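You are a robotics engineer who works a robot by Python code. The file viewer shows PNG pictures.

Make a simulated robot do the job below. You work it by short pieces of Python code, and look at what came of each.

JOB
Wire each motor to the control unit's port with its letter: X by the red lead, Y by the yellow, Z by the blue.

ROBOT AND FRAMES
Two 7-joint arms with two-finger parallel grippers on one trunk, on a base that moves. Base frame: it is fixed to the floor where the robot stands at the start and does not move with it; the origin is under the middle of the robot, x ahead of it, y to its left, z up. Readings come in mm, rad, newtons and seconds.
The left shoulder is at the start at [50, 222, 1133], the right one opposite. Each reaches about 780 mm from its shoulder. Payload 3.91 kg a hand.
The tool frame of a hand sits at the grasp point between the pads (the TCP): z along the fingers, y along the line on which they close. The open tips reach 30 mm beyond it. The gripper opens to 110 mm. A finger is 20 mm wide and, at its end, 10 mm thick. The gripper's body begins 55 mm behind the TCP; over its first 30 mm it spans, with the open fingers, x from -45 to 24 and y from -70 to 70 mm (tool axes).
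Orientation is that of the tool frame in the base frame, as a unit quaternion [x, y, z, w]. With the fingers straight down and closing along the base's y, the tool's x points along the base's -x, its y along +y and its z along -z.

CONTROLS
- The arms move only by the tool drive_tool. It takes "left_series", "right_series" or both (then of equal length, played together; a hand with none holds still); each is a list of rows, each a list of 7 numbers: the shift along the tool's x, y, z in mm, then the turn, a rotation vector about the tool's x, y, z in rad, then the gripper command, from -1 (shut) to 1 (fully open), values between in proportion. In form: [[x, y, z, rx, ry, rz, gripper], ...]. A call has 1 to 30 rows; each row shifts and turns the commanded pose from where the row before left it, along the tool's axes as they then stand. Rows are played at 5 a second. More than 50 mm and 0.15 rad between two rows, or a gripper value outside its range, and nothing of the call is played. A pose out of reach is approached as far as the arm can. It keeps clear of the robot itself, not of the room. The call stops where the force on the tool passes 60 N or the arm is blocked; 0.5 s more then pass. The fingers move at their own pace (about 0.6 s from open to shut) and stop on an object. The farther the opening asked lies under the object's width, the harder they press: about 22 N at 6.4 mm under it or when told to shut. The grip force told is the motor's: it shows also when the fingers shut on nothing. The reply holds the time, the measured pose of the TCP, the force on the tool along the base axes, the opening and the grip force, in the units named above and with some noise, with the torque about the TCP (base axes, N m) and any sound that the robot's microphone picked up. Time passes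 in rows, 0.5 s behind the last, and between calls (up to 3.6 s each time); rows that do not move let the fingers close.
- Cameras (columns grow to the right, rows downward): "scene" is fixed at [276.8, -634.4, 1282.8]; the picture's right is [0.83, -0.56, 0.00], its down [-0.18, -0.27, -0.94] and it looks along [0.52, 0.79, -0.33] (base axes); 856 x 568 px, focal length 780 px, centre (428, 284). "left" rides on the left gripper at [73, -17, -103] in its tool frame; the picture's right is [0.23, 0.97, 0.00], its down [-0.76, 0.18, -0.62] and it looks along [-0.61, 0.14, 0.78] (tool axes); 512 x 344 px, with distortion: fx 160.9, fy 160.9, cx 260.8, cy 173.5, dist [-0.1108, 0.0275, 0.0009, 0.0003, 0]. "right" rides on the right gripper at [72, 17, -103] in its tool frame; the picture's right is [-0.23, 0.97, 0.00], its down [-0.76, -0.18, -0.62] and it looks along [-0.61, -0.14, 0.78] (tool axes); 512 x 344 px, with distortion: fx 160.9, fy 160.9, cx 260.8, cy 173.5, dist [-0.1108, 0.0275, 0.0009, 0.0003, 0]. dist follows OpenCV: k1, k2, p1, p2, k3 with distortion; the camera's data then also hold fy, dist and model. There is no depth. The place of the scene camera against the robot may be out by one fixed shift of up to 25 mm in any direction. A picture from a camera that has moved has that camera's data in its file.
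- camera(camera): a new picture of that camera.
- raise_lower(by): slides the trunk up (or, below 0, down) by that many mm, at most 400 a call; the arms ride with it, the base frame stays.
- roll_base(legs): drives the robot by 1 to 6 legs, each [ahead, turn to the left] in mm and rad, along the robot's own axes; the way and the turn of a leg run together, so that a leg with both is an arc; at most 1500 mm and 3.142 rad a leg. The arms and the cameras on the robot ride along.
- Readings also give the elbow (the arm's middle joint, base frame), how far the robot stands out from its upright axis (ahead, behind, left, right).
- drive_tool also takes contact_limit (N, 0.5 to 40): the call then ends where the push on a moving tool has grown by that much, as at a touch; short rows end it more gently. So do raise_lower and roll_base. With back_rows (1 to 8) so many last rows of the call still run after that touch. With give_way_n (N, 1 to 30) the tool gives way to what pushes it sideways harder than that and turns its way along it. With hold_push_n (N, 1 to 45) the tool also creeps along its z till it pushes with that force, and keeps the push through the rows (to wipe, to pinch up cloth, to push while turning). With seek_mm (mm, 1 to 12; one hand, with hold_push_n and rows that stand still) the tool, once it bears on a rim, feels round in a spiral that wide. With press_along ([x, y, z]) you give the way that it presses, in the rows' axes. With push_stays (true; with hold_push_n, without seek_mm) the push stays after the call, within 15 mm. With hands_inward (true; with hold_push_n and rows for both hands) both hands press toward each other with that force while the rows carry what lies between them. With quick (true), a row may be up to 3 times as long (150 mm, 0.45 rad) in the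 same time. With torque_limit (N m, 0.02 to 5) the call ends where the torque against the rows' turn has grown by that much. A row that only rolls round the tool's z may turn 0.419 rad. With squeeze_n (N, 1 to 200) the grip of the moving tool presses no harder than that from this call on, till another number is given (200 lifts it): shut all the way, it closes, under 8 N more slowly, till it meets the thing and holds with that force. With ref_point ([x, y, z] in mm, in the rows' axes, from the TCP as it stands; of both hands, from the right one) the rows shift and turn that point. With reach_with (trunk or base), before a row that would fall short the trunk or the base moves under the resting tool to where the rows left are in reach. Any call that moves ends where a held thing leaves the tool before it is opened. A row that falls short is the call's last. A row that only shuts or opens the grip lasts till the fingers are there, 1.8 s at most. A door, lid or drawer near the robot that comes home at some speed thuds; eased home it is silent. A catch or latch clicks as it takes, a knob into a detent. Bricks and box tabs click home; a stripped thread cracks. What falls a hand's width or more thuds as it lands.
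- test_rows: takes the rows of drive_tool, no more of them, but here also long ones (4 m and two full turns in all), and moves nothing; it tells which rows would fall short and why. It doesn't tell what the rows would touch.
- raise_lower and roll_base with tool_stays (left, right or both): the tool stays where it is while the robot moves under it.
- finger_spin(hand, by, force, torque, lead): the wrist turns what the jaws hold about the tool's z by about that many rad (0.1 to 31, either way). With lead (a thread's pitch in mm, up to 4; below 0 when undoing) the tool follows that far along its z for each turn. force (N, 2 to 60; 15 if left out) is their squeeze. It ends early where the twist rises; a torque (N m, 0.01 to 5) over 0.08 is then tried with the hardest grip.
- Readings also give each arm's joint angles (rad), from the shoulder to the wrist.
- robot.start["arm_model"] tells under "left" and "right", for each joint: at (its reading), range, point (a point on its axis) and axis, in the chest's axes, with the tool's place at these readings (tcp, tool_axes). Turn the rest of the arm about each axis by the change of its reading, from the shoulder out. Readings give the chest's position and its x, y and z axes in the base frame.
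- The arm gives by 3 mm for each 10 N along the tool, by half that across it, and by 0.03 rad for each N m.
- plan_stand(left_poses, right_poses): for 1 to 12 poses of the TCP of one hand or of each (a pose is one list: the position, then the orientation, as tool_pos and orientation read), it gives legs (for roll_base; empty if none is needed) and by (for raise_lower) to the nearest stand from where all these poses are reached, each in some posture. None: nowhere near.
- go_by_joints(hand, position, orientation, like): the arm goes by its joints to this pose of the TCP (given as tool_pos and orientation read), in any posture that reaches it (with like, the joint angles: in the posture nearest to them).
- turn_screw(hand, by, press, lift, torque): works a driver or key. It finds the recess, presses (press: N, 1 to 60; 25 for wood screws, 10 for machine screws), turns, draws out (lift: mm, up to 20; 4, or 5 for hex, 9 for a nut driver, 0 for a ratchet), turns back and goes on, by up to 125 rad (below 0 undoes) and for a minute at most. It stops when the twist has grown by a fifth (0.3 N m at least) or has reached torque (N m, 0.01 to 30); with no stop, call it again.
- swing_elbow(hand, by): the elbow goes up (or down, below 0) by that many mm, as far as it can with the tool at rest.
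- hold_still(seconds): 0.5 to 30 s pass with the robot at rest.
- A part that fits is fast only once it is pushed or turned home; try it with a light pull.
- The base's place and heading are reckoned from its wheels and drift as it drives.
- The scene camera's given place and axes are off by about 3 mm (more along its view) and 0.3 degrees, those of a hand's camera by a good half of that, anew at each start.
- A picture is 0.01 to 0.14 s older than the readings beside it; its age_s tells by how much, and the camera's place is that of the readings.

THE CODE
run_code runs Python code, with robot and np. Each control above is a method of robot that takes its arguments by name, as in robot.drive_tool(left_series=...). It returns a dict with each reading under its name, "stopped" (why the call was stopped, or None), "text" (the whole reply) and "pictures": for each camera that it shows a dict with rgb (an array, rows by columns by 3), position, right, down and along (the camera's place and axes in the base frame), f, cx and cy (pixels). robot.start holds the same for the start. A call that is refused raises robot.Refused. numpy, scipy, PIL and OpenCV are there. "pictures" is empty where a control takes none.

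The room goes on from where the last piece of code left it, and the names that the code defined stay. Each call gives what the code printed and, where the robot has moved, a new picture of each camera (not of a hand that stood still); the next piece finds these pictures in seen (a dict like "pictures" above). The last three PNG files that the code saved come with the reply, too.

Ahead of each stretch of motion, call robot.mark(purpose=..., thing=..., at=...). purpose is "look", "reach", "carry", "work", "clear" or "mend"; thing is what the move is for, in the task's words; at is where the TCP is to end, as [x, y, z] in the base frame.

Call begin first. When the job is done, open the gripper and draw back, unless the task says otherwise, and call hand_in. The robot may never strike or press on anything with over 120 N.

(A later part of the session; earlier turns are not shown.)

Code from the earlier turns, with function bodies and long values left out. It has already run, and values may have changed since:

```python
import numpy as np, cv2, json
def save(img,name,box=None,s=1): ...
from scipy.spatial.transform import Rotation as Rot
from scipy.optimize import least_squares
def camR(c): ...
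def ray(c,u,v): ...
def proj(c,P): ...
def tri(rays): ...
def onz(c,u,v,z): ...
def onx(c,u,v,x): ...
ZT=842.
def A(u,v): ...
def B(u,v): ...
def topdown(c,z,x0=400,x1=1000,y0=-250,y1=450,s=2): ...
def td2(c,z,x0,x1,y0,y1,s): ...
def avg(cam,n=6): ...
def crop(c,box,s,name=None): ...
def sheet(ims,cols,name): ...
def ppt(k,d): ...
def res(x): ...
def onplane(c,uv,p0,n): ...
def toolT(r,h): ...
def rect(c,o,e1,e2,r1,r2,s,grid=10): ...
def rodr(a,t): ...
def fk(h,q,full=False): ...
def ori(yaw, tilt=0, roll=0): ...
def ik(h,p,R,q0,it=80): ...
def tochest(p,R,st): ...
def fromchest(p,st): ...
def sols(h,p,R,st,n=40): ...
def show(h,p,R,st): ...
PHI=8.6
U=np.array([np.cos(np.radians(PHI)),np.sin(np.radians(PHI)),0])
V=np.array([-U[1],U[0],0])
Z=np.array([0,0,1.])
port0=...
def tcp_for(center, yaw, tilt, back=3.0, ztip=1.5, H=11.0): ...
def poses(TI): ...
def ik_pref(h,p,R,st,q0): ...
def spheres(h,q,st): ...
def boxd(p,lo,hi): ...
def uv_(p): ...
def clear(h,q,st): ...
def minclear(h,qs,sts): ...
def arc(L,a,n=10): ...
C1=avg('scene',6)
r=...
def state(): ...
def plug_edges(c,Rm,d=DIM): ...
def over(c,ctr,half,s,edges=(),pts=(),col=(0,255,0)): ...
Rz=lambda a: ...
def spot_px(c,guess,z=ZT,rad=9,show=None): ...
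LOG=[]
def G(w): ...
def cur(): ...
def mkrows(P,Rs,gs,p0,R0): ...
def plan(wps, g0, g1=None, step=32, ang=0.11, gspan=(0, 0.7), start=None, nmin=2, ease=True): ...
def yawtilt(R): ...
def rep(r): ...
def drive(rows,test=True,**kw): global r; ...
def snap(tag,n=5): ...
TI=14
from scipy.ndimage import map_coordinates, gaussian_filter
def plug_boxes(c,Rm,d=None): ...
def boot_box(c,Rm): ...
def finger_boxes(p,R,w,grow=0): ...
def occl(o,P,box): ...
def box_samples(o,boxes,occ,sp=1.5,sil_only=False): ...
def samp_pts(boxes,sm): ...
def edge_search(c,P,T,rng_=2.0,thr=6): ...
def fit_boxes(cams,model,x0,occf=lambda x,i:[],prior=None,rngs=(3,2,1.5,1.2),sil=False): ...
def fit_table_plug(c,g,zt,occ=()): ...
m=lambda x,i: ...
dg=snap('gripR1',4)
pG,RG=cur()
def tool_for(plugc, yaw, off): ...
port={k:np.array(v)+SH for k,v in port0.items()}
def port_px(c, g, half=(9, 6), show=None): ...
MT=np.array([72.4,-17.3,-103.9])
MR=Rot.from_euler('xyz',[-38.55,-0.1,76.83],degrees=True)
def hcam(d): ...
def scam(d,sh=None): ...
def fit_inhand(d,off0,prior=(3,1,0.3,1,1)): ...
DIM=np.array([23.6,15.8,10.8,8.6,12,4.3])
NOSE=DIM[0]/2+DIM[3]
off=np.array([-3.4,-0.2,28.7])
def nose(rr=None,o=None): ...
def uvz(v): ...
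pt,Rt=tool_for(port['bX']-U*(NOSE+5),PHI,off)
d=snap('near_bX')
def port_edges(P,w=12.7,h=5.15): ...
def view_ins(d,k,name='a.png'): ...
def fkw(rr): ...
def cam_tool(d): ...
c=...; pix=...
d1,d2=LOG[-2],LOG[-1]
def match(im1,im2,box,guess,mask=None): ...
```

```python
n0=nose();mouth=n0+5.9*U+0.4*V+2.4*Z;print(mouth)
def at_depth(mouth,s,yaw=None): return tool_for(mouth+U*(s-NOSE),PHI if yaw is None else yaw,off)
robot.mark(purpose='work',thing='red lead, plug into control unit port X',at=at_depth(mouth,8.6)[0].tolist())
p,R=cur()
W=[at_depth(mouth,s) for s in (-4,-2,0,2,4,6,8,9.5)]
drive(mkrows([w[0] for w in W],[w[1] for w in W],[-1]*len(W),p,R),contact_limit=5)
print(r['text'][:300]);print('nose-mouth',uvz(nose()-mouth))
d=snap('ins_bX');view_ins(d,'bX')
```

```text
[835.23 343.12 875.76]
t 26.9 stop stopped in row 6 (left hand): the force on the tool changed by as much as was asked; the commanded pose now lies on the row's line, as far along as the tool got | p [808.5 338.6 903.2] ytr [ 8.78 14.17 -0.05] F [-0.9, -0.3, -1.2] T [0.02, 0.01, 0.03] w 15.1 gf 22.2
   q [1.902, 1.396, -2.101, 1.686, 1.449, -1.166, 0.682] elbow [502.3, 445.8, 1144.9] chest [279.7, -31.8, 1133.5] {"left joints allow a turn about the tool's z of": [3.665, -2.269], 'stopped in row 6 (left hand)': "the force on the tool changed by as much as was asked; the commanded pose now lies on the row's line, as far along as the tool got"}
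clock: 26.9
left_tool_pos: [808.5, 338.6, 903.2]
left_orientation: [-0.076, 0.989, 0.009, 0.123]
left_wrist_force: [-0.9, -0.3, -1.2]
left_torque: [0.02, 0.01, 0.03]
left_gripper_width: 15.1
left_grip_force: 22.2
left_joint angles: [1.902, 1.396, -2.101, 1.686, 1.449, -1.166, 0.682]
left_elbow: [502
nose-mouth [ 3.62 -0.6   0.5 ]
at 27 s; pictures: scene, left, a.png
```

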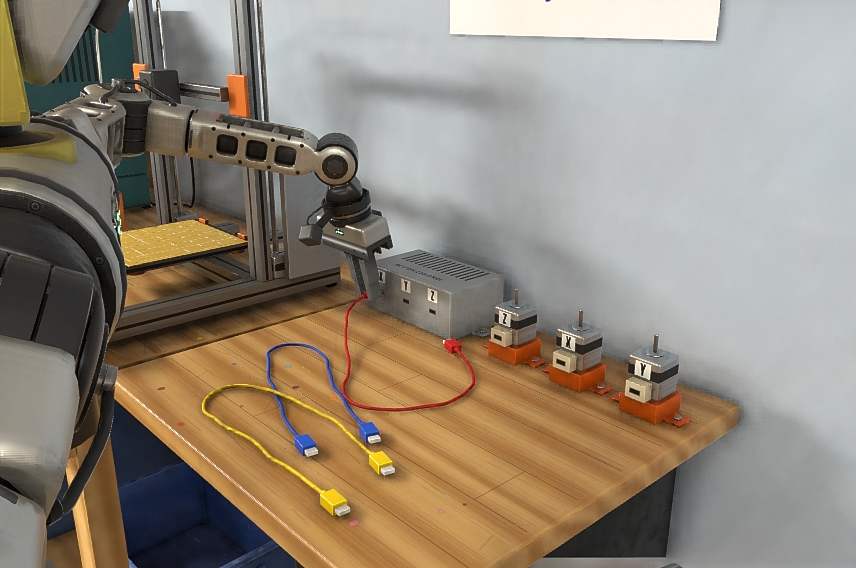

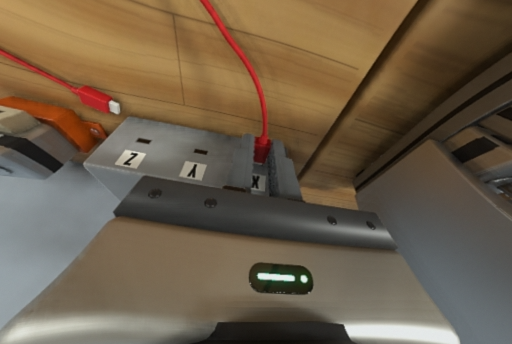

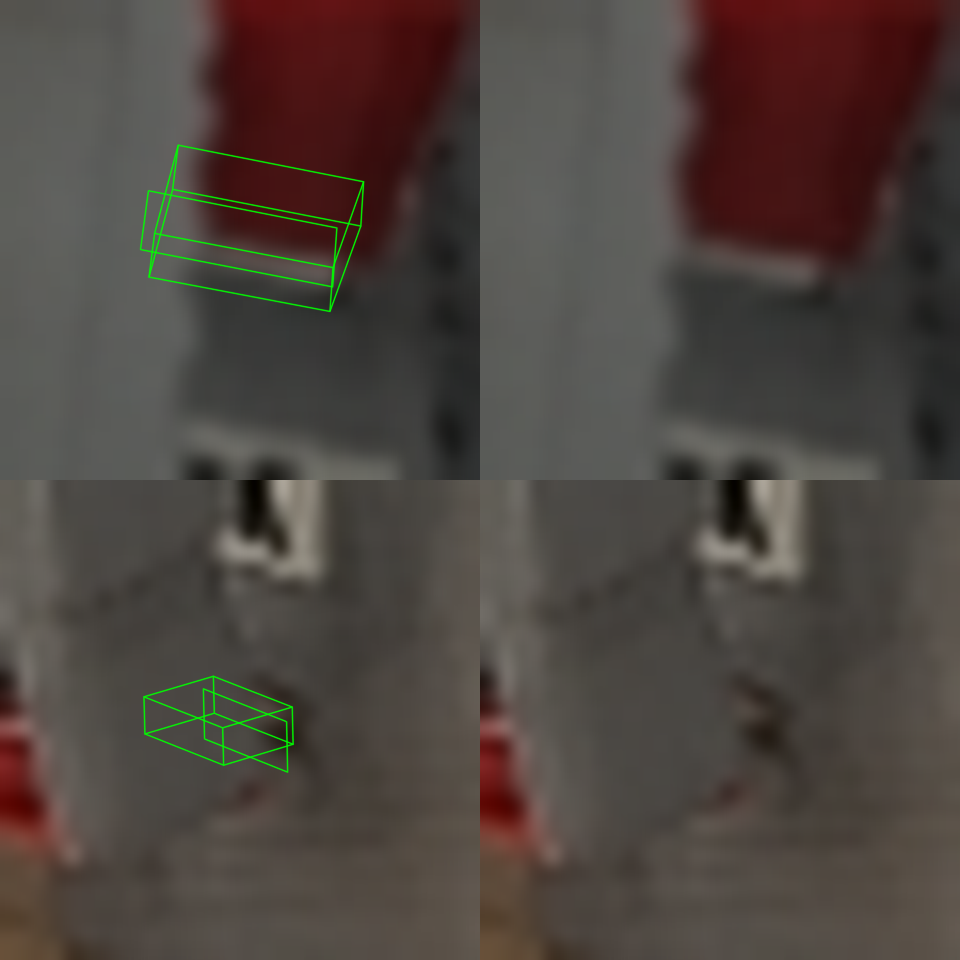

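```python
def push_rows(dist,n,g=-1,dirn=None):
    p,R=cur();v=R.inv().apply((U if dirn is None else dirn)*dist/n);return [[*map(float,v),0,0,0,g]]*n
drive(push_rows(10,6),contact_limit=18)
print('nose-mouth',uvz(nose()-mouth))
d=snap('home_bX');view_ins(d,'bX')
```

```text
t 28.4 stop None | p [814.8 340.2 903.6] ytr [ 8.88 13.58 -0.13] F [-9.3, 0.2, 0.6] T [0.0, 0.24, 0.02] w 15.1 gf 22.1
   q [1.892, 1.367, -2.096, 1.641, 1.477, -1.168, 0.661] elbow [510.2, 442.4, 1149.5] chest [279.3, -31.7, 1133.3] {"left joints allow a turn about the tool's z of": [3.665, -2.269], 'heard': 'snap'}
nose-mouth [9.81 0.05 0.59]
at 28 s; pictures: scene, left, a.png
```

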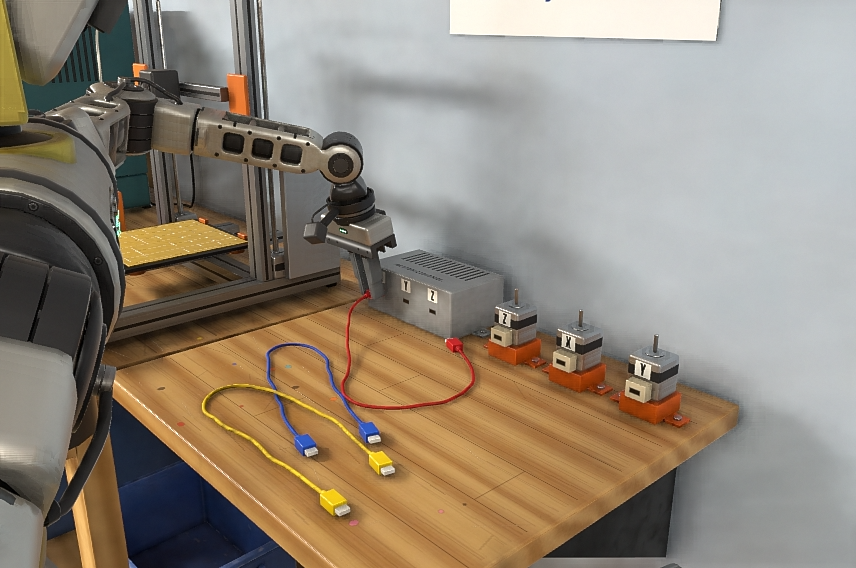

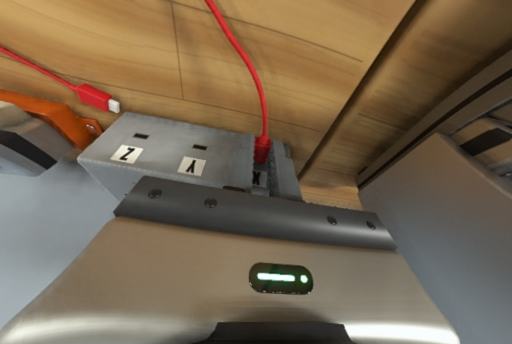

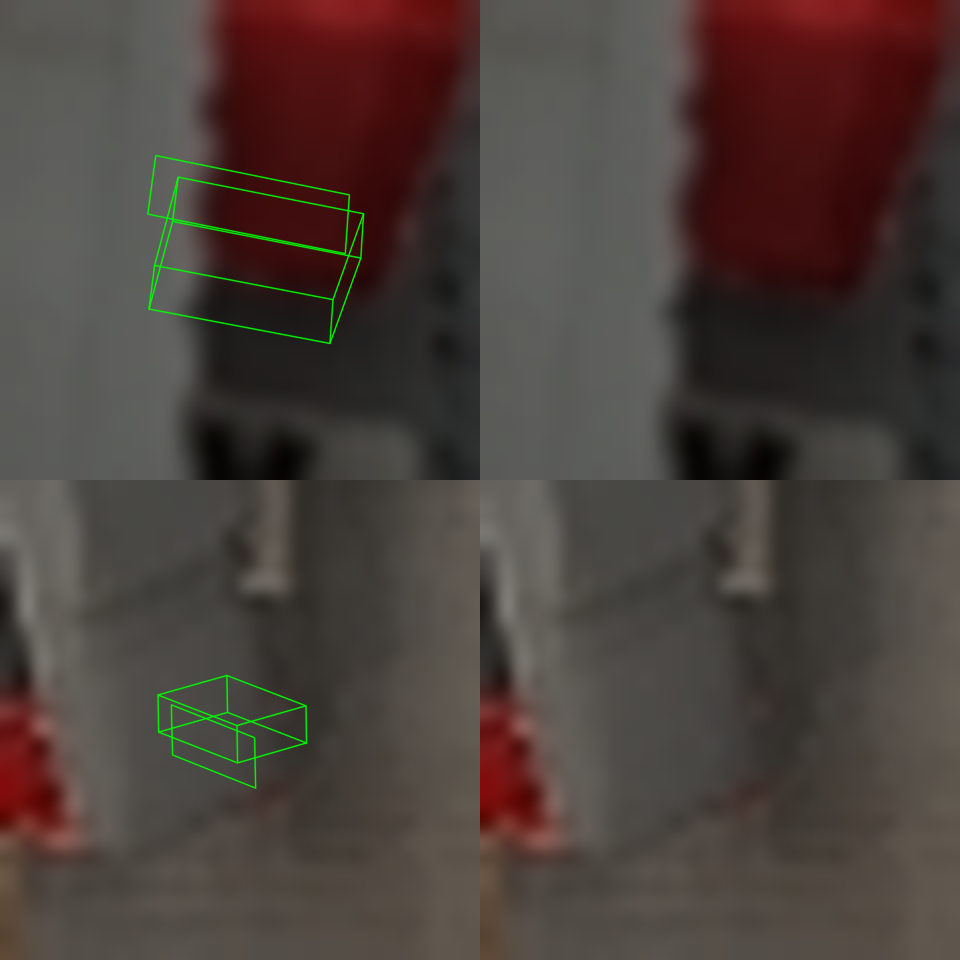

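```python
home={'bX':dict(r=r,off=off.copy(),d=d)}
cs=scam(d,np.array([-8.5,-6,0]));c=hcam(d)
g=onz(c,98,99,ZT+5);print(g,onz(cs,454,344,ZT+5))
for cc in (c,d['L'],cs):
    x,e=fit_table_plug(cc,[g[0],g[1],80],ZT);print(x,e)
x,e=fit_table_plug(c,[g[0],g[1],80],ZT)
E=plug_edges([x[0],x[1],ZT+5.4],Rz(x[2]))
sheet([over(c,[x[0],x[1],ZT+5],40,9,E),over(cs,[x[0],x[1],ZT+5],40,9,E)],2,'a.png')
# motor geometry from the first scene picture
Cs=dict(C1);Cs['position']=C1['position']+np.array([-8.5,-6,0])
bl=onz(Cs,*A(662,540),ZT);br=onz(Cs,*A(555,498),ZT);print('base',bl,br)
mid=(bl+br)/2;ax=mid+24*U
print('shaft top',onplane(Cs,A(666,237),ax,V),'motor top',onplane(Cs,A(666,298),ax,V),ax)
cb=onz(Cs,*A(401,440),ZT);print('box corner',cb,onplane(Cs,A(403,250),cb,U),onplane(Cs,A(612,186),cb,V))
p,R=cur()
over(cs,p+R.apply([0,0,-60]),80,6,pts=[p+R.apply([x,y,z]) for x in (-45,24) for y in (-70,70) for z in (-55,-85)]).save('b.png')
```

```text
[851.23 171.66 847.  ] [852.83 169.45 847.  ]
[850.9  170.83  79.42] 0.34288780364549015
[851.03 170.21  79.43] 0.3546756965085161
[850.76 164.72  78.49] 0.3005646179609705
base [886.94  77.13 842.  ] [878.2  123.35 842.  ]
shaft top [906.39 103.84 936.69] motor top [907.6  104.02 914.8 ] [906.3  103.83 842.  ]
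box corner [863.36 193.27 842.  ] [863.36 193.24 913.94] [969.7  209.36 913.04]
at 28 s; pictures: a.png, b.png
```

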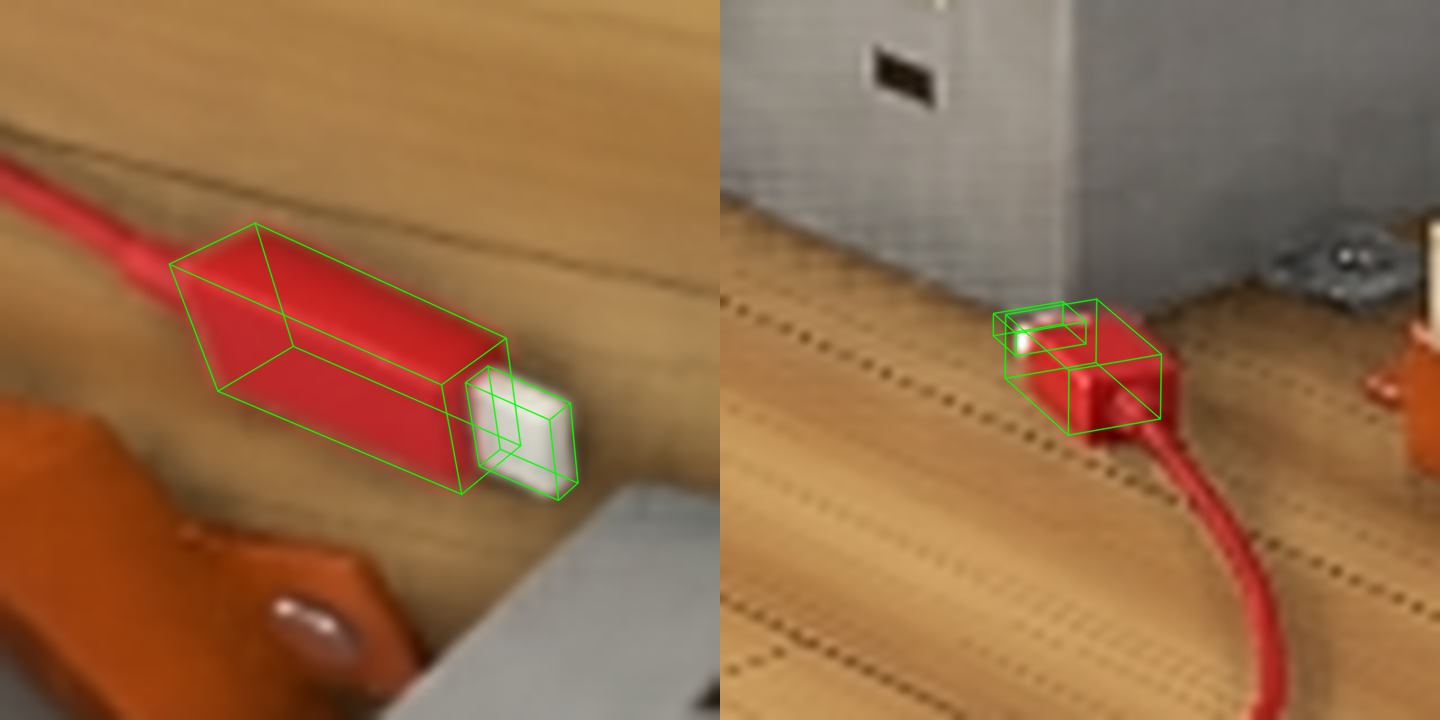

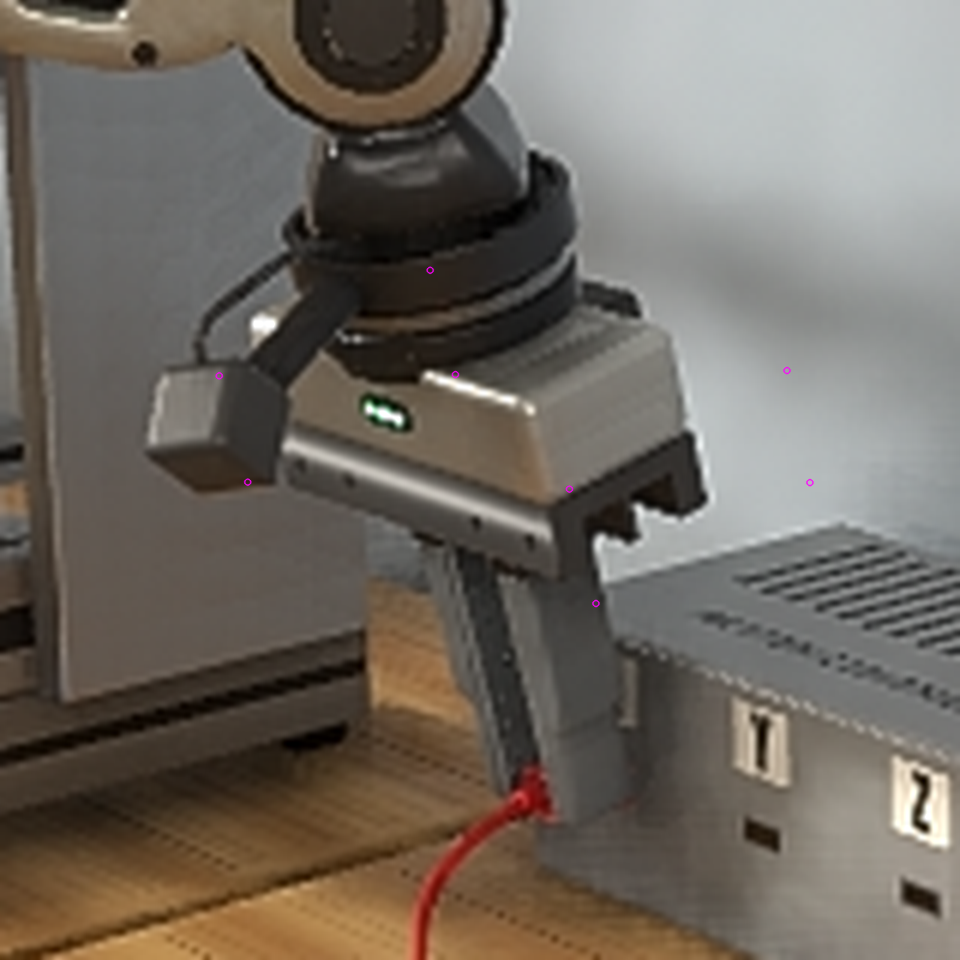

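```python
robot.mark(purpose='work',thing='red lead, light test pull at port X',at=(cur()[0]-U*1).tolist())
drive(push_rows(-5.3,2),test=False)
print('nose-mouth',uvz(nose()-mouth))
d=snap('pull_bX')
c=hcam(d);x,e=fit_table_plug(c,[851,170,80],ZT);print(x,e);print(fit_table_plug(scam(d,np.array([-8.5,-6,0])),[851,167,80],ZT))
# clearance model of the hand against unit and motors
def hand_pts(p,R,w,plug=None):
    L=[]
    for s in (-1,1):
        for z in np.arange(-55,30.1,5):
            th=10 if z>5 else 17
            for x in (-10,0,10):
                for y in (w/2,w/2+th): L.append([x,s*y,z])
    for x in np.linspace(-45,24,8):
        for y in np.linspace(-60,60,17):
            for z in (-55,-70,-85): L.append([x,y,z])
    for x in (55,72,95):
        for y in (-35,-17,0):
            for z in (-88,-125): L.append([x,y,z])
    if plug is not None: L+= [list(np.array(plug)+[a,b,c_]) for a in (-20,12) for b in (-8,8) for c_ in (-6,6)]
    return p+R.apply(np.array(L))
MAX={'mZ':uv_([906.3,103.8])};MAX['mX']=MAX['mZ']+[0,-105.3];MAX['mY']=MAX['mZ']+[0,-210.9]
OBJ={'unit':([882,62,842],[992,249,914.5])}
for k,(u,v) in MAX.items():
    OBJ[k]=([u-24,v-24,842],[u+24,v+24,915]);OBJ[k+'c']=([u-33,v-12,865],[u,v+12,887]);OBJ[k+'s']=([u-3,v-3,900],[u+3,v+3,938])
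def hclear(p,R,w,plug=None):
    P=hand_pts(p,R,w,plug);Q=np.c_[P@U,P@V,P[:,2]]
    o={k:np.linalg.norm(np.maximum(0,np.maximum(np.array(lo)-Q,Q-np.array(hi))),axis=1).min() for k,(lo,hi) in OBJ.items()}
    k=min(o,key=o.get);return round(o[k],1),k,round(Q[:,2].min()-ZT,1)
def rows_clear(rows,plug=None):
    p,R=cur();out=[]
    for a in rows:
        p=p+R.apply(a[:3]);R=R*Rot.from_rotvec(a[3:6]);out.append(hclear(p,R,max(15,(a[6]+1)*55),plug))
    return [(float(a),b,float(c)) for a,b,c in out]
for ti in (14,8,5,2): print(ti,hclear(*tcp_for([851,168,ZT+5.4],79,ti,back=2,ztip=0.6,H=10.8),28))
```

```text
t 29.3 stop None | p [814.5 340.1 903.2] ytr [ 8.78 14.17 -0.05] F [0.6, 1.7, -0.5] T [0.05, -0.01, 0.05] w 15.1 gf 22.1
   q [1.892, 1.379, -2.094, 1.66, 1.457, -1.161, 0.675] elbow [507.1, 443.4, 1146.8] chest [280.4, -30.9, 1135.0] {"left joints allow a turn about the tool's z of": [3.665, -2.269]}
nose-mouth [ 9.77 -0.01  0.5 ]
[850.77 171.49  78.61] 0.3912096218458106
(array([851.52, 164.94,  76.89]), 0.33945976831836927)
14 (np.float64(2.9), 'mZs', np.float64(0.6))
8 (np.float64(9.8), 'mZ', np.float64(0.6))
5 (np.float64(11.1), 'mZ', np.float64(0.6))
2 (np.float64(12.1), 'mZ', np.float64(0.6))
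at 29 s; pictures: scene
```

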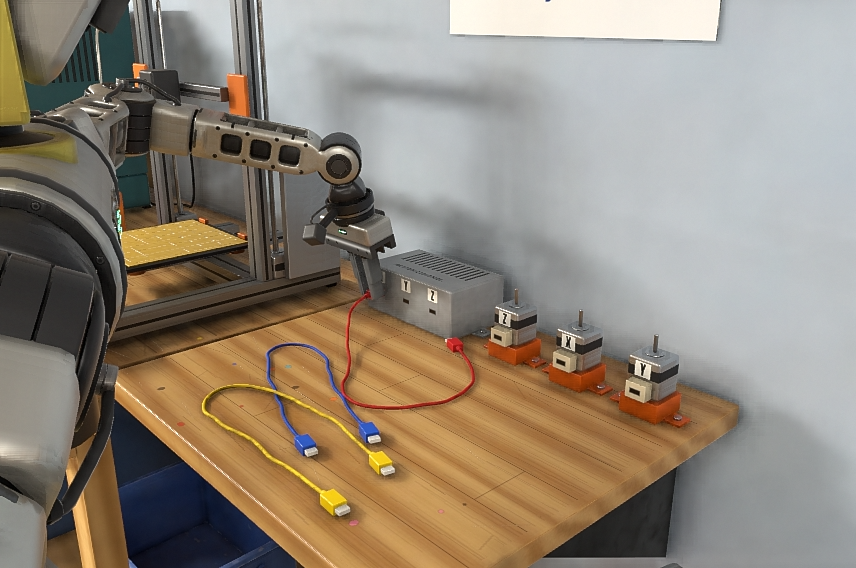

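```python
drive(push_rows(-2,1),test=False)
dep=uvz(nose()-mouth);print('nose-mouth',dep)
if np.array(r['left_wrist_force'])@U>2 and dep[0]>8:
    p,R=cur()
    robot.mark(purpose='clear',thing='red lead, plug in port X',at=(p+[-8,-2,25]).tolist())
    drive([[0,0,0,0,0,0,G(29)]],test=False)
    dR=snap('rel_bX',3)
    TI=5
    pg,Rg=tcp_for([851,168,ZT+5.4],78.5,TI,back=2,ztip=0.6,H=10.8)
    robot.mark(purpose='reach',thing='red lead, second plug',at=pg.tolist())
    p,R=cur()
    rows=plan([(p+[-12,-2,22],ori(PHI+2,13)),(np.array([806,255,928]),ori(40,10)),(np.array([833,172,916]),ori(74,6)),(pg+[0,0,22],Rg)],G(29),step=30)
    cl=rows_clear(rows);print(cl)
    if min(c[0] for c in cl[2:])>8:
        drive(rows);d=snap('preR2')
        c=hcam(d);p,R=cur()
        x,e=fit_table_plug(c,[851,168,78.5],ZT,finger_boxes(p,R,r['left_gripper_width'],1));print(x,e)
        E=plug_edges([x[0],x[1],ZT+5.4],Rz(x[2]))
        sheet([over(c,[x[0],x[1],ZT+5],40,9,E),over(scam(d),port['bX']-15*U,30,12)],2,'a.png')
```

```text
t 29.7 stop None | p [814.3 340.1 903.1] ytr [ 8.78 14.63 -0.09] F [4.9, 1.5, -1.0] T [0.02, -0.15, 0.02] w 15.1 gf 22.3
   q [1.892, 1.386, -2.093, 1.667, 1.449, -1.157, 0.679] elbow [507.3, 446.9, 1148.0] chest [280.8, -30.9, 1135.0] {"left joints allow a turn about the tool's z of": [3.665, -2.269]}
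nose-mouth [9.79 0.   0.65]
t 31.4 stop None | p [814.5 339.9 903.5] ytr [ 8.76 14.51 -0.19] F [-0.9, 0.3, -0.1] T [-0.02, 0.01, -0.01] w 29.0 gf 0.1
   q [1.888, 1.382, -2.091, 1.663, 1.454, -1.155, 0.674] elbow [507.3, 446.9, 1148.0] chest [280.2, -31.2, 1135.1] {'left_mean force': [0.2, 0.0, -0.31], 'right_mean force': [-0.12, -0.22, 0.17], "left joints allow a turn about the tool's z of": [3.665, -2.269]}
[(17.8, 'unit', 46.8), (19.9, 'unit', 52.7), (19.6, 'unit', 53.6), (20.0, 'unit', 54.1), (20.7, 'unit', 54.5), (21.2, 'unit', 54.7), (21.2, 'unit', 54.6), (20.3, 'unit', 53.9), (17.8, 'unit', 52.6), (13.5, 'unit', 50.6), (11.9, 'unit', 47.8), (14.4, 'unit', 44.0), (17.9, 'unit', 32.7), (19.6, 'mZs', 22.6)]
t 34.6 stop None | p [848.  160.9 896. ] ytr [78.31  4.96  0.1 ] F [-0.4, -0.2, -0.9] T [-0.01, -0.02, 0.0] w 29.0 gf 0.0
   q [1.728, 0.798, -1.99, 1.405, 1.663, -1.34, 2.159] elbow [632.3, 324.9, 1161.9] chest [280.6, -31.9, 1135.7] {"left joints allow a turn about the tool's z of": [5.061, -0.873]}
[853.78 167.01  78.42] 0.3754726352153259
at 35 s; pictures: scene, left, a.png
```

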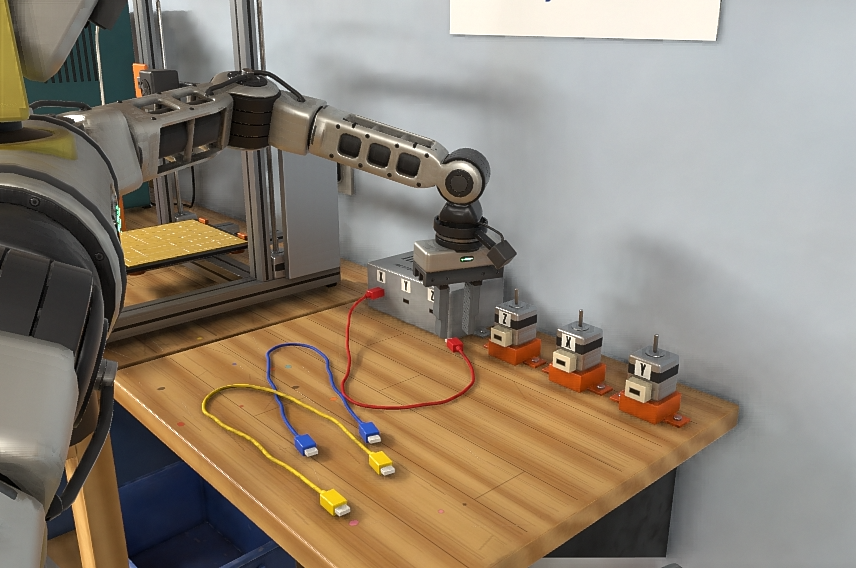

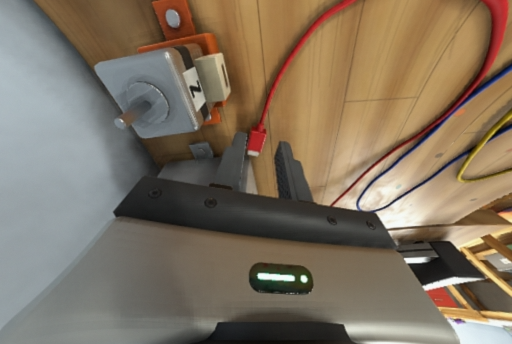

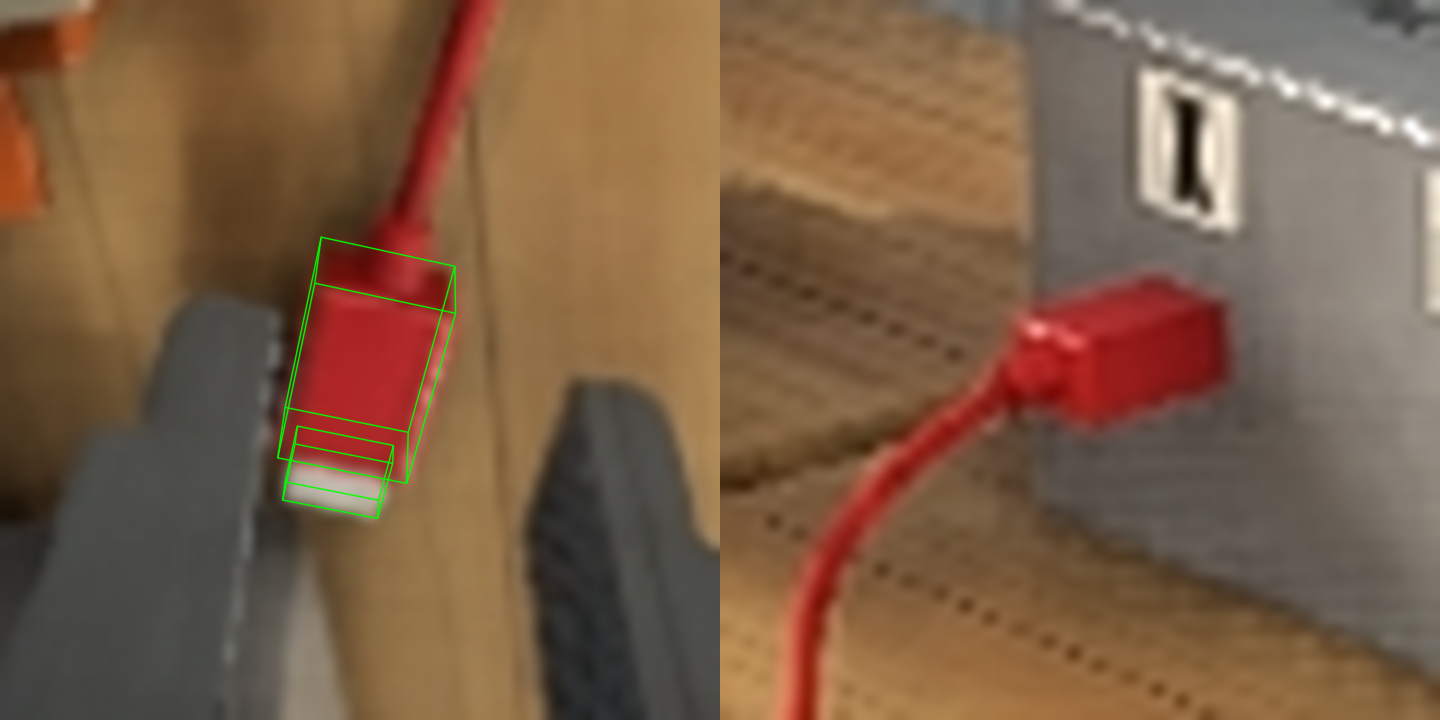

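```python
Cs=scam(d,np.array([-8.5,-6,0]))
print('shaft tip',tri([ray(c,119.5,123),ray(Cs,*A(666,237))]))
pg,Rg=tcp_for([x[0],x[1],ZT+5.4],x[2],TI,back=2,ztip=0.8,H=10.8);print(pg,hclear(pg,Rg,27))
def descend_grip(pg,Rg,w=27,tag=''):
    global dg,pG,RG,off
    p,R=cur();h=p[2]-pg[2]
    rows=mkrows([pg+[0,0,h*0.55],pg+[0,0,4],pg+[0,0,1.2],pg],[Rg]*4,[G(w)]*4,p,R)
    drive(rows,contact_limit=4)
    if r['stopped']: return False
    drive([[0,0,0,0,0,0,-1]],test=False)
    dg=snap('grip'+tag,4);pG,RG=cur()
    yaw=yawtilt(RG)[0];a=Rz(yaw)[:,0];tip=pG+RG.apply([0,0,30]);g=np.array([tip[0],tip[1],ZT+5.4])+2*a
    o,x,e,Rp=fit_inhand(dg,RG.inv().apply(g-pG),prior=(4,1,0.05,0.5,0.5));off=o
    print('off',o,x,e,'nose beyond finger',(pG+RG.apply(o)-tip)@a+DIM[0]/2-10)
    over(hcam(dg),pG+RG.apply(o),26,14,plug_edges(pG+RG.apply(o),Rp)).save('a.png')
    return 13<r['left_gripper_width']<17
if hclear(pg,Rg,27)[0]>7: print(descend_grip(pg,Rg,27,'R2'))
```

```text
shaft tip (array([908.1 , 106.05, 935.59]), [0.2, 0.2])
[852.85 162.48 873.56] (np.float64(11.3), 'mZ', np.float64(0.8))
t 36.1 stop None | p [852.4 162.9 873.1] ytr [78.31  4.96  0.1 ] F [-0.2, -0.8, 0.5] T [0.0, -0.01, -0.01] w 26.9 gf 0.1
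   q [1.672, 0.782, -1.99, 1.363, 1.646, -1.295, 2.145] elbow [633.7, 320.5, 1152.7] chest [280.6, -31.9, 1135.7] {"left joints allow a turn about the tool's z of": [5.061, -0.873]}
t 36.6 stop None | p [852.5 163.  873. ] ytr [78.31  4.96  0.1 ] F [0.2, 0.1, -0.1] T [0.02, -0.02, -0.01] w 14.9 gf 22.1
   q [1.672, 0.782, -1.99, 1.363, 1.646, -1.295, 2.145] elbow [633.7, 320.5, 1152.7] chest [280.5, -31.9, 1135.7] {'left_mean force': [0.13, 0.23, -0.14], 'right_mean force': [0.23, -0.16, 0.45], "left joints allow a turn about the tool's z of": [5.061, -0.873]}
off [-2.28 -0.46 25.89] [-0.08 -0.46  0.   -0.07 -0.11] 0.17731601230078695 nose beyond finger 3.7197514721203824
True
at 37 s; pictures: scene, left, a.png
```

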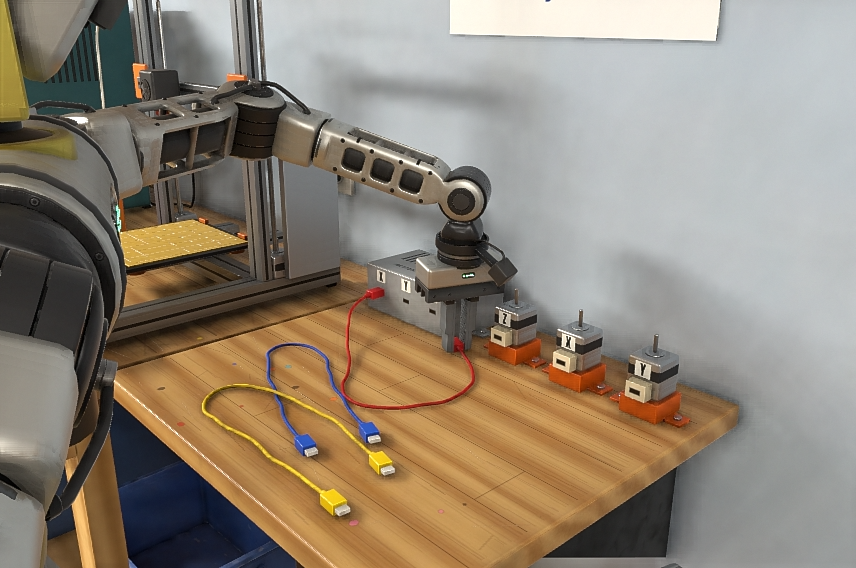

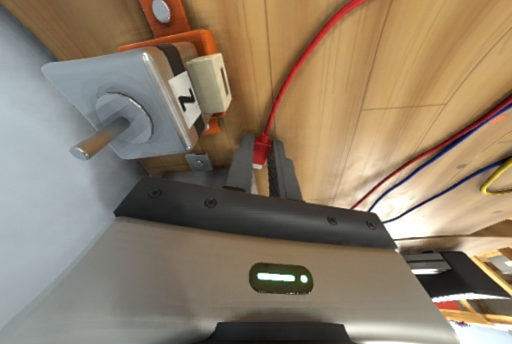

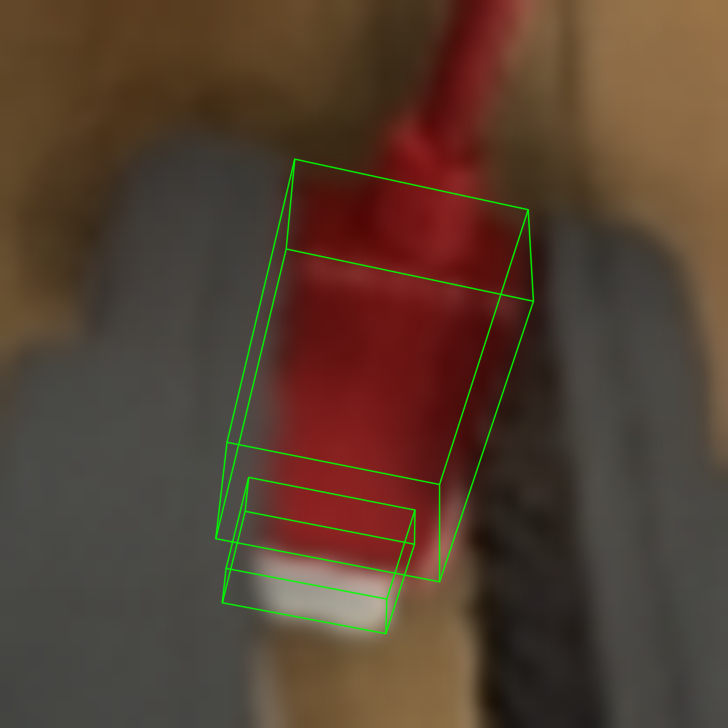

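```python
off[1]=-0.2
c=hcam(dg);crop(dg['L'],(180,40,250,130),8,'b.png')
sp={k:port_px(C1,np.array(port0[k]))[0] for k in port0}
Cs=scam(dg,np.array([-7.5,-5,0]))
hp=(225.3,80)
print('mZ',tri([ray(c,*hp),ray(Cs,*sp['mZ'])]))
mz=tri([ray(c,*hp),ray(Cs,*sp['mZ'])])[0]
for k in ('mZ','mX','mY'): port[k]=onplane(Cs,sp[k],mz,U);print(k,port[k],uvz(port[k]))
def carry_to(k,wps,gap=10):
    pt,Rt=tool_for(port[k]-U*(NOSE+gap),PHI,off)
    rows=plan(wps+[(pt,Rt)],-1,step=30)
    cl=rows_clear(rows,off);print(len(rows),cl);return rows,cl
pt,Rt=tool_for(port['mX']-U*(NOSE+10),PHI,off)
rows,cl=carry_to('mX',[(pG+[-9,-4,18],ori(77,TI)),(np.array([826,85,905]),ori(44,TI)),(pt-14*U+9*V+1*Z,ori(PHI+5,TI))])
```

```text
mZ (array([873.79, 100.34, 876.95]), [0.5, 0.5])
mZ [873.89  99.67 877.16] [878.97 -32.13 877.16]
mX [889.61  -4.21 877.06] [ 878.97 -137.19  877.06]
mY [ 905.4  -108.62  877.01] [ 878.97 -242.78  877.01]
14 [(11.1, 'unit', 13.6), (17.9, 'mZs', 20.4), (23.0, 'mZs', 24.3), (21.7, 'mZ', 27.2), (21.7, 'mZc', 29.0), (23.0, 'mZc', 30.1), (24.1, 'mZc', 30.4), (26.0, 'mZc', 30.3), (34.9, 'mZc', 30.2), (36.4, 'mXs', 29.9), (29.3, 'mXc', 29.6), (24.0, 'mXc', 29.2), (17.1, 'mXc', 28.6), (9.6, 'mXc', 28.0)]
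at 37 s; pictures: b.png
```

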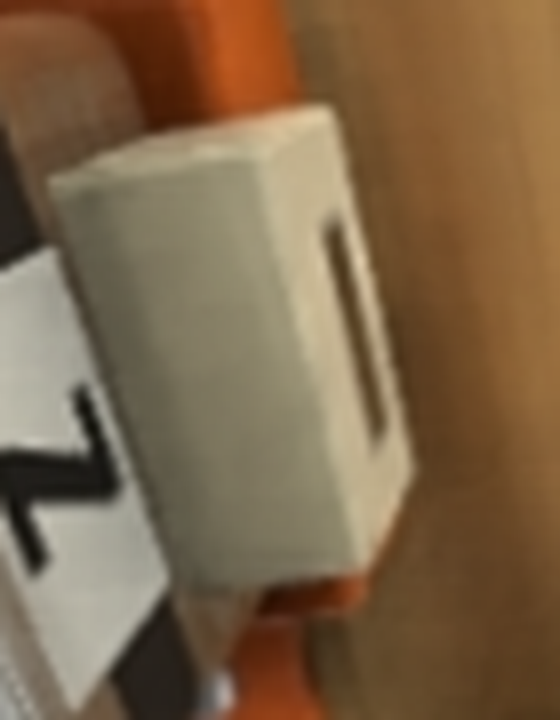

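```python
robot.mark(purpose='carry',thing='red lead, to motor X',at=tool_for(port['mX']-U*12,PHI,off)[0].tolist())
drive(rows);print('nose-port',uvz(nose()-port['mX']))
d=snap('pre_mX',6);view_ins(d,'mX')
sheet([crop(dg['L'],(240,122,290,182),11),crop(d['L'],(240,122,290,182),11)],2,'b.png')
```

```text
t 39.9 stop None | p [855.7  -9.3 903.2] ytr [8.85 5.2  0.29] F [0.1, -0.1, -0.1] T [-0.01, -0.01, -0.05] w 14.8 gf 21.9
   q [1.653, 0.407, -1.874, 1.23, 1.651, -1.311, 1.18] elbow [672.7, 214.5, 1153.5] chest [280.5, -31.8, 1136.1] {"left joints allow a turn about the tool's z of": [4.189, -1.745]}
nose-port [-9.27  0.08  0.63]
at 40 s; pictures: scene, left, a.png, b.png
```

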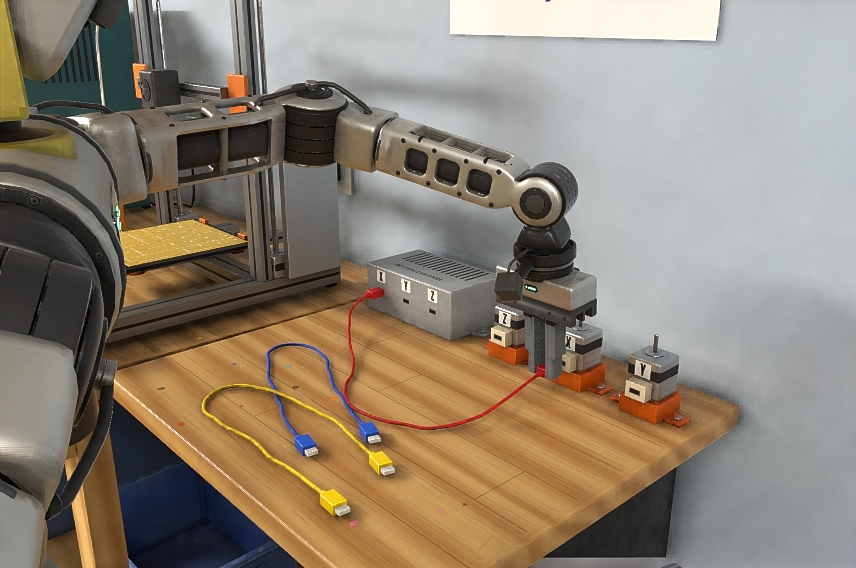

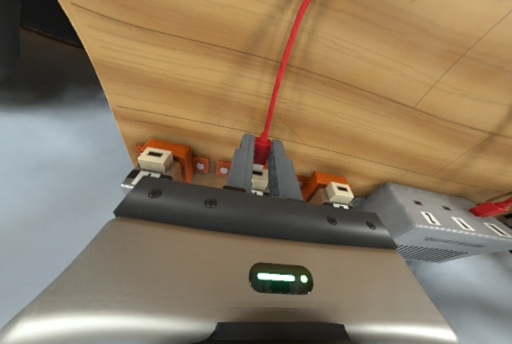

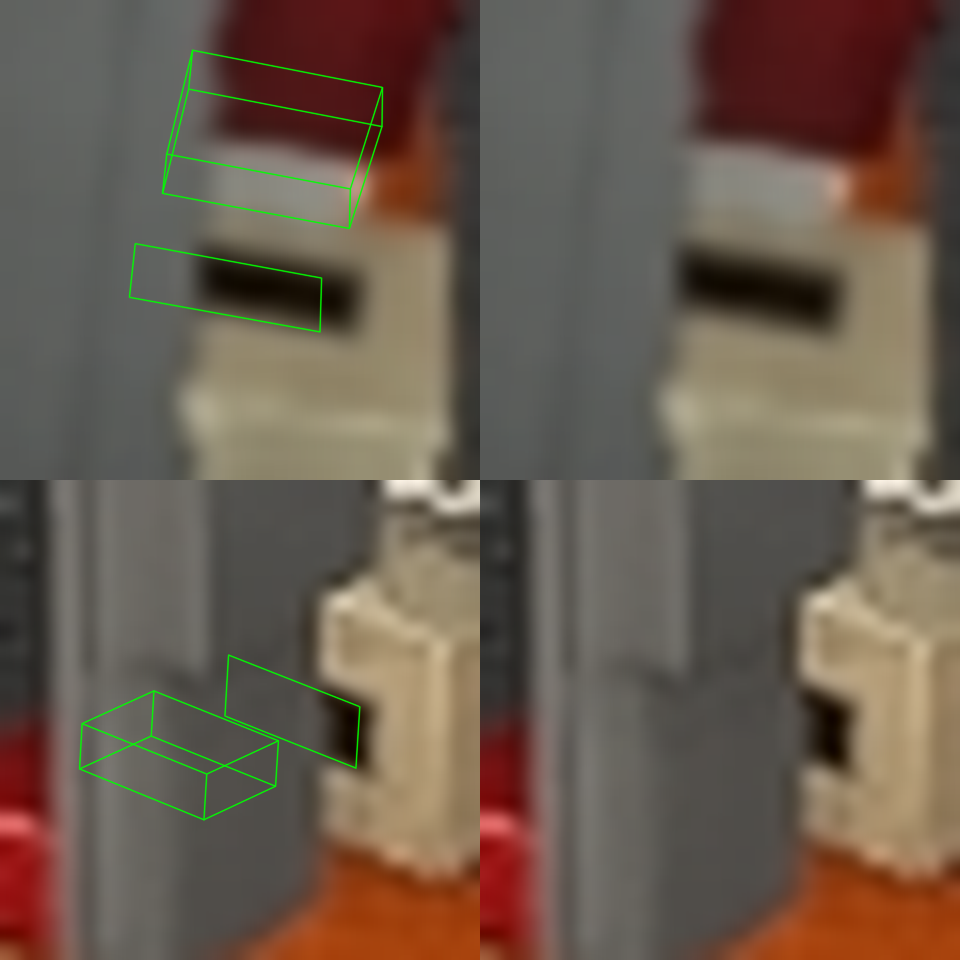

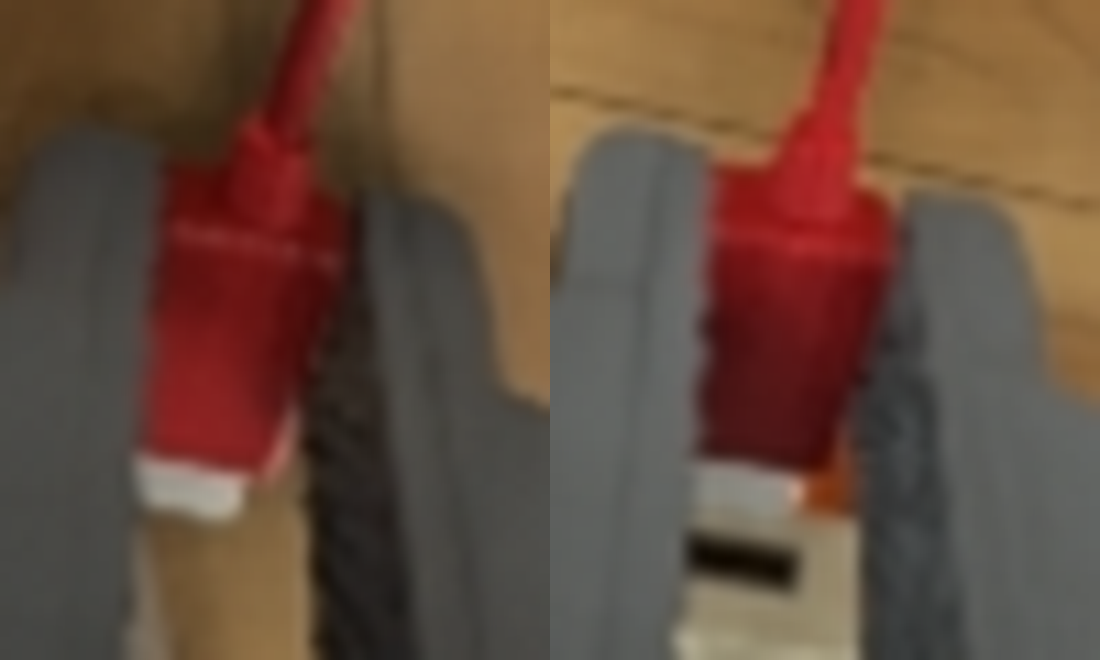

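```python
# reference: the seated state at port X
for tag in ('pull_bX','home_bX','ins_bX'):
    e=[q for q in LOG if q['tag']==tag][0];c=hcam(e);p,R=toolT(e['r'],'left');pc0=p+R.apply(home['bX']['off'])+U*DIM[0]/2
    a,b=[port_px(c,pc0-s*58.4*V)[1] for s in (1,2)]
    print(tag,'spacing',np.linalg.norm(a-b),'extrap-plug',uvz(2*a-b-pc0),'dz',a[2]-b[2])
c=hcam(d)
for du in (-2,0,2):
    a,b=[port_px(c,port[k]+2*V+du*U,half=(10,7))[1] for k in ('mZ','mY')]
    print(du,uvz(a),uvz(b),np.linalg.norm(a-b),'mX-nose',uvz(b+(a-b)*0.5012-nose()))
print('scene spacing',np.linalg.norm(port['mZ']-port['mY']),np.linalg.norm(port['mX']-port['mY']))
def tipview(e,k):
    p,R=toolT(e['r'],'left');cs=scam(e);w=e['r']['left_gripper_width']/2+1.2
    E=[(p+R.apply(a),p+R.apply(b)) for a,b in (([10,-w,30],[10,-w-9,30]),([10,-w-9,30],[-10,-w-9,30]),([-10,-w-9,30],[-10,-w-9,10]),([10,-w,30],[10,-w,0]),([10,-w-9,30],[10,-w-9,10]))]
    E+=plug_edges(p+R.apply(e.get('off',off)),(R*ori(0,e.get('TI',TI)).inv()).as_matrix())[:12]
    return [over(cs,p+R.apply([0,-10,25]),22,11,E),over(cs,p+R.apply([0,-10,25]),22,11)]
for e in LOG:
    if 'bX' in e['tag'] or 'R1' in e['tag']: e['off']=home['bX']['off'];e['TI']=14
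e=[q for q in LOG if q['tag']=='pull_bX'][0]
a=tipview(e,'bX');b=tipview(d,'mX');g_=tipview(dg,'mX')
sheet([a[0],b[0],g_[0],a[1],b[1],g_[1]],3,'a.png')
for k,e_ in (('bX',e),('mX',d)): print(k,'scene port obs-pred',sp[k]-proj(scam(e_),port[k])[0])
```

```text
pull_bX spacing 58.0106905727717 extrap-plug [-0.    0.62  0.37] dz 0.28831298611987677
home_bX spacing 57.82524992746031 extrap-plug [-0.    0.48  0.14] dz 0.03092675460402461
ins_bX spacing 54.83406302093359 extrap-plug [ 0.   -0.18  5.79] dz 0.16407671488866526
-2 [876.97 -32.44 878.85] [ 876.97 -238.63  878.35] 206.1886698048802 mX-nose [7.27 1.82 0.91]
0 [878.97 -30.28 876.72] [ 878.97 -240.07  876.21] 209.7918622501227 mX-nose [ 9.27  2.19 -1.22]
2 [880.97 -28.12 874.59] [ 880.97 -241.53  874.04] 213.4158887742114 mX-nose [11.27  2.54 -3.37]
scene spacing 210.65748152919994 105.59464079461405
bX scene port obs-pred [ 1.05 -1.16]
mX scene port obs-pred [0.53 0.02]
at 40 s; pictures: a.png
```

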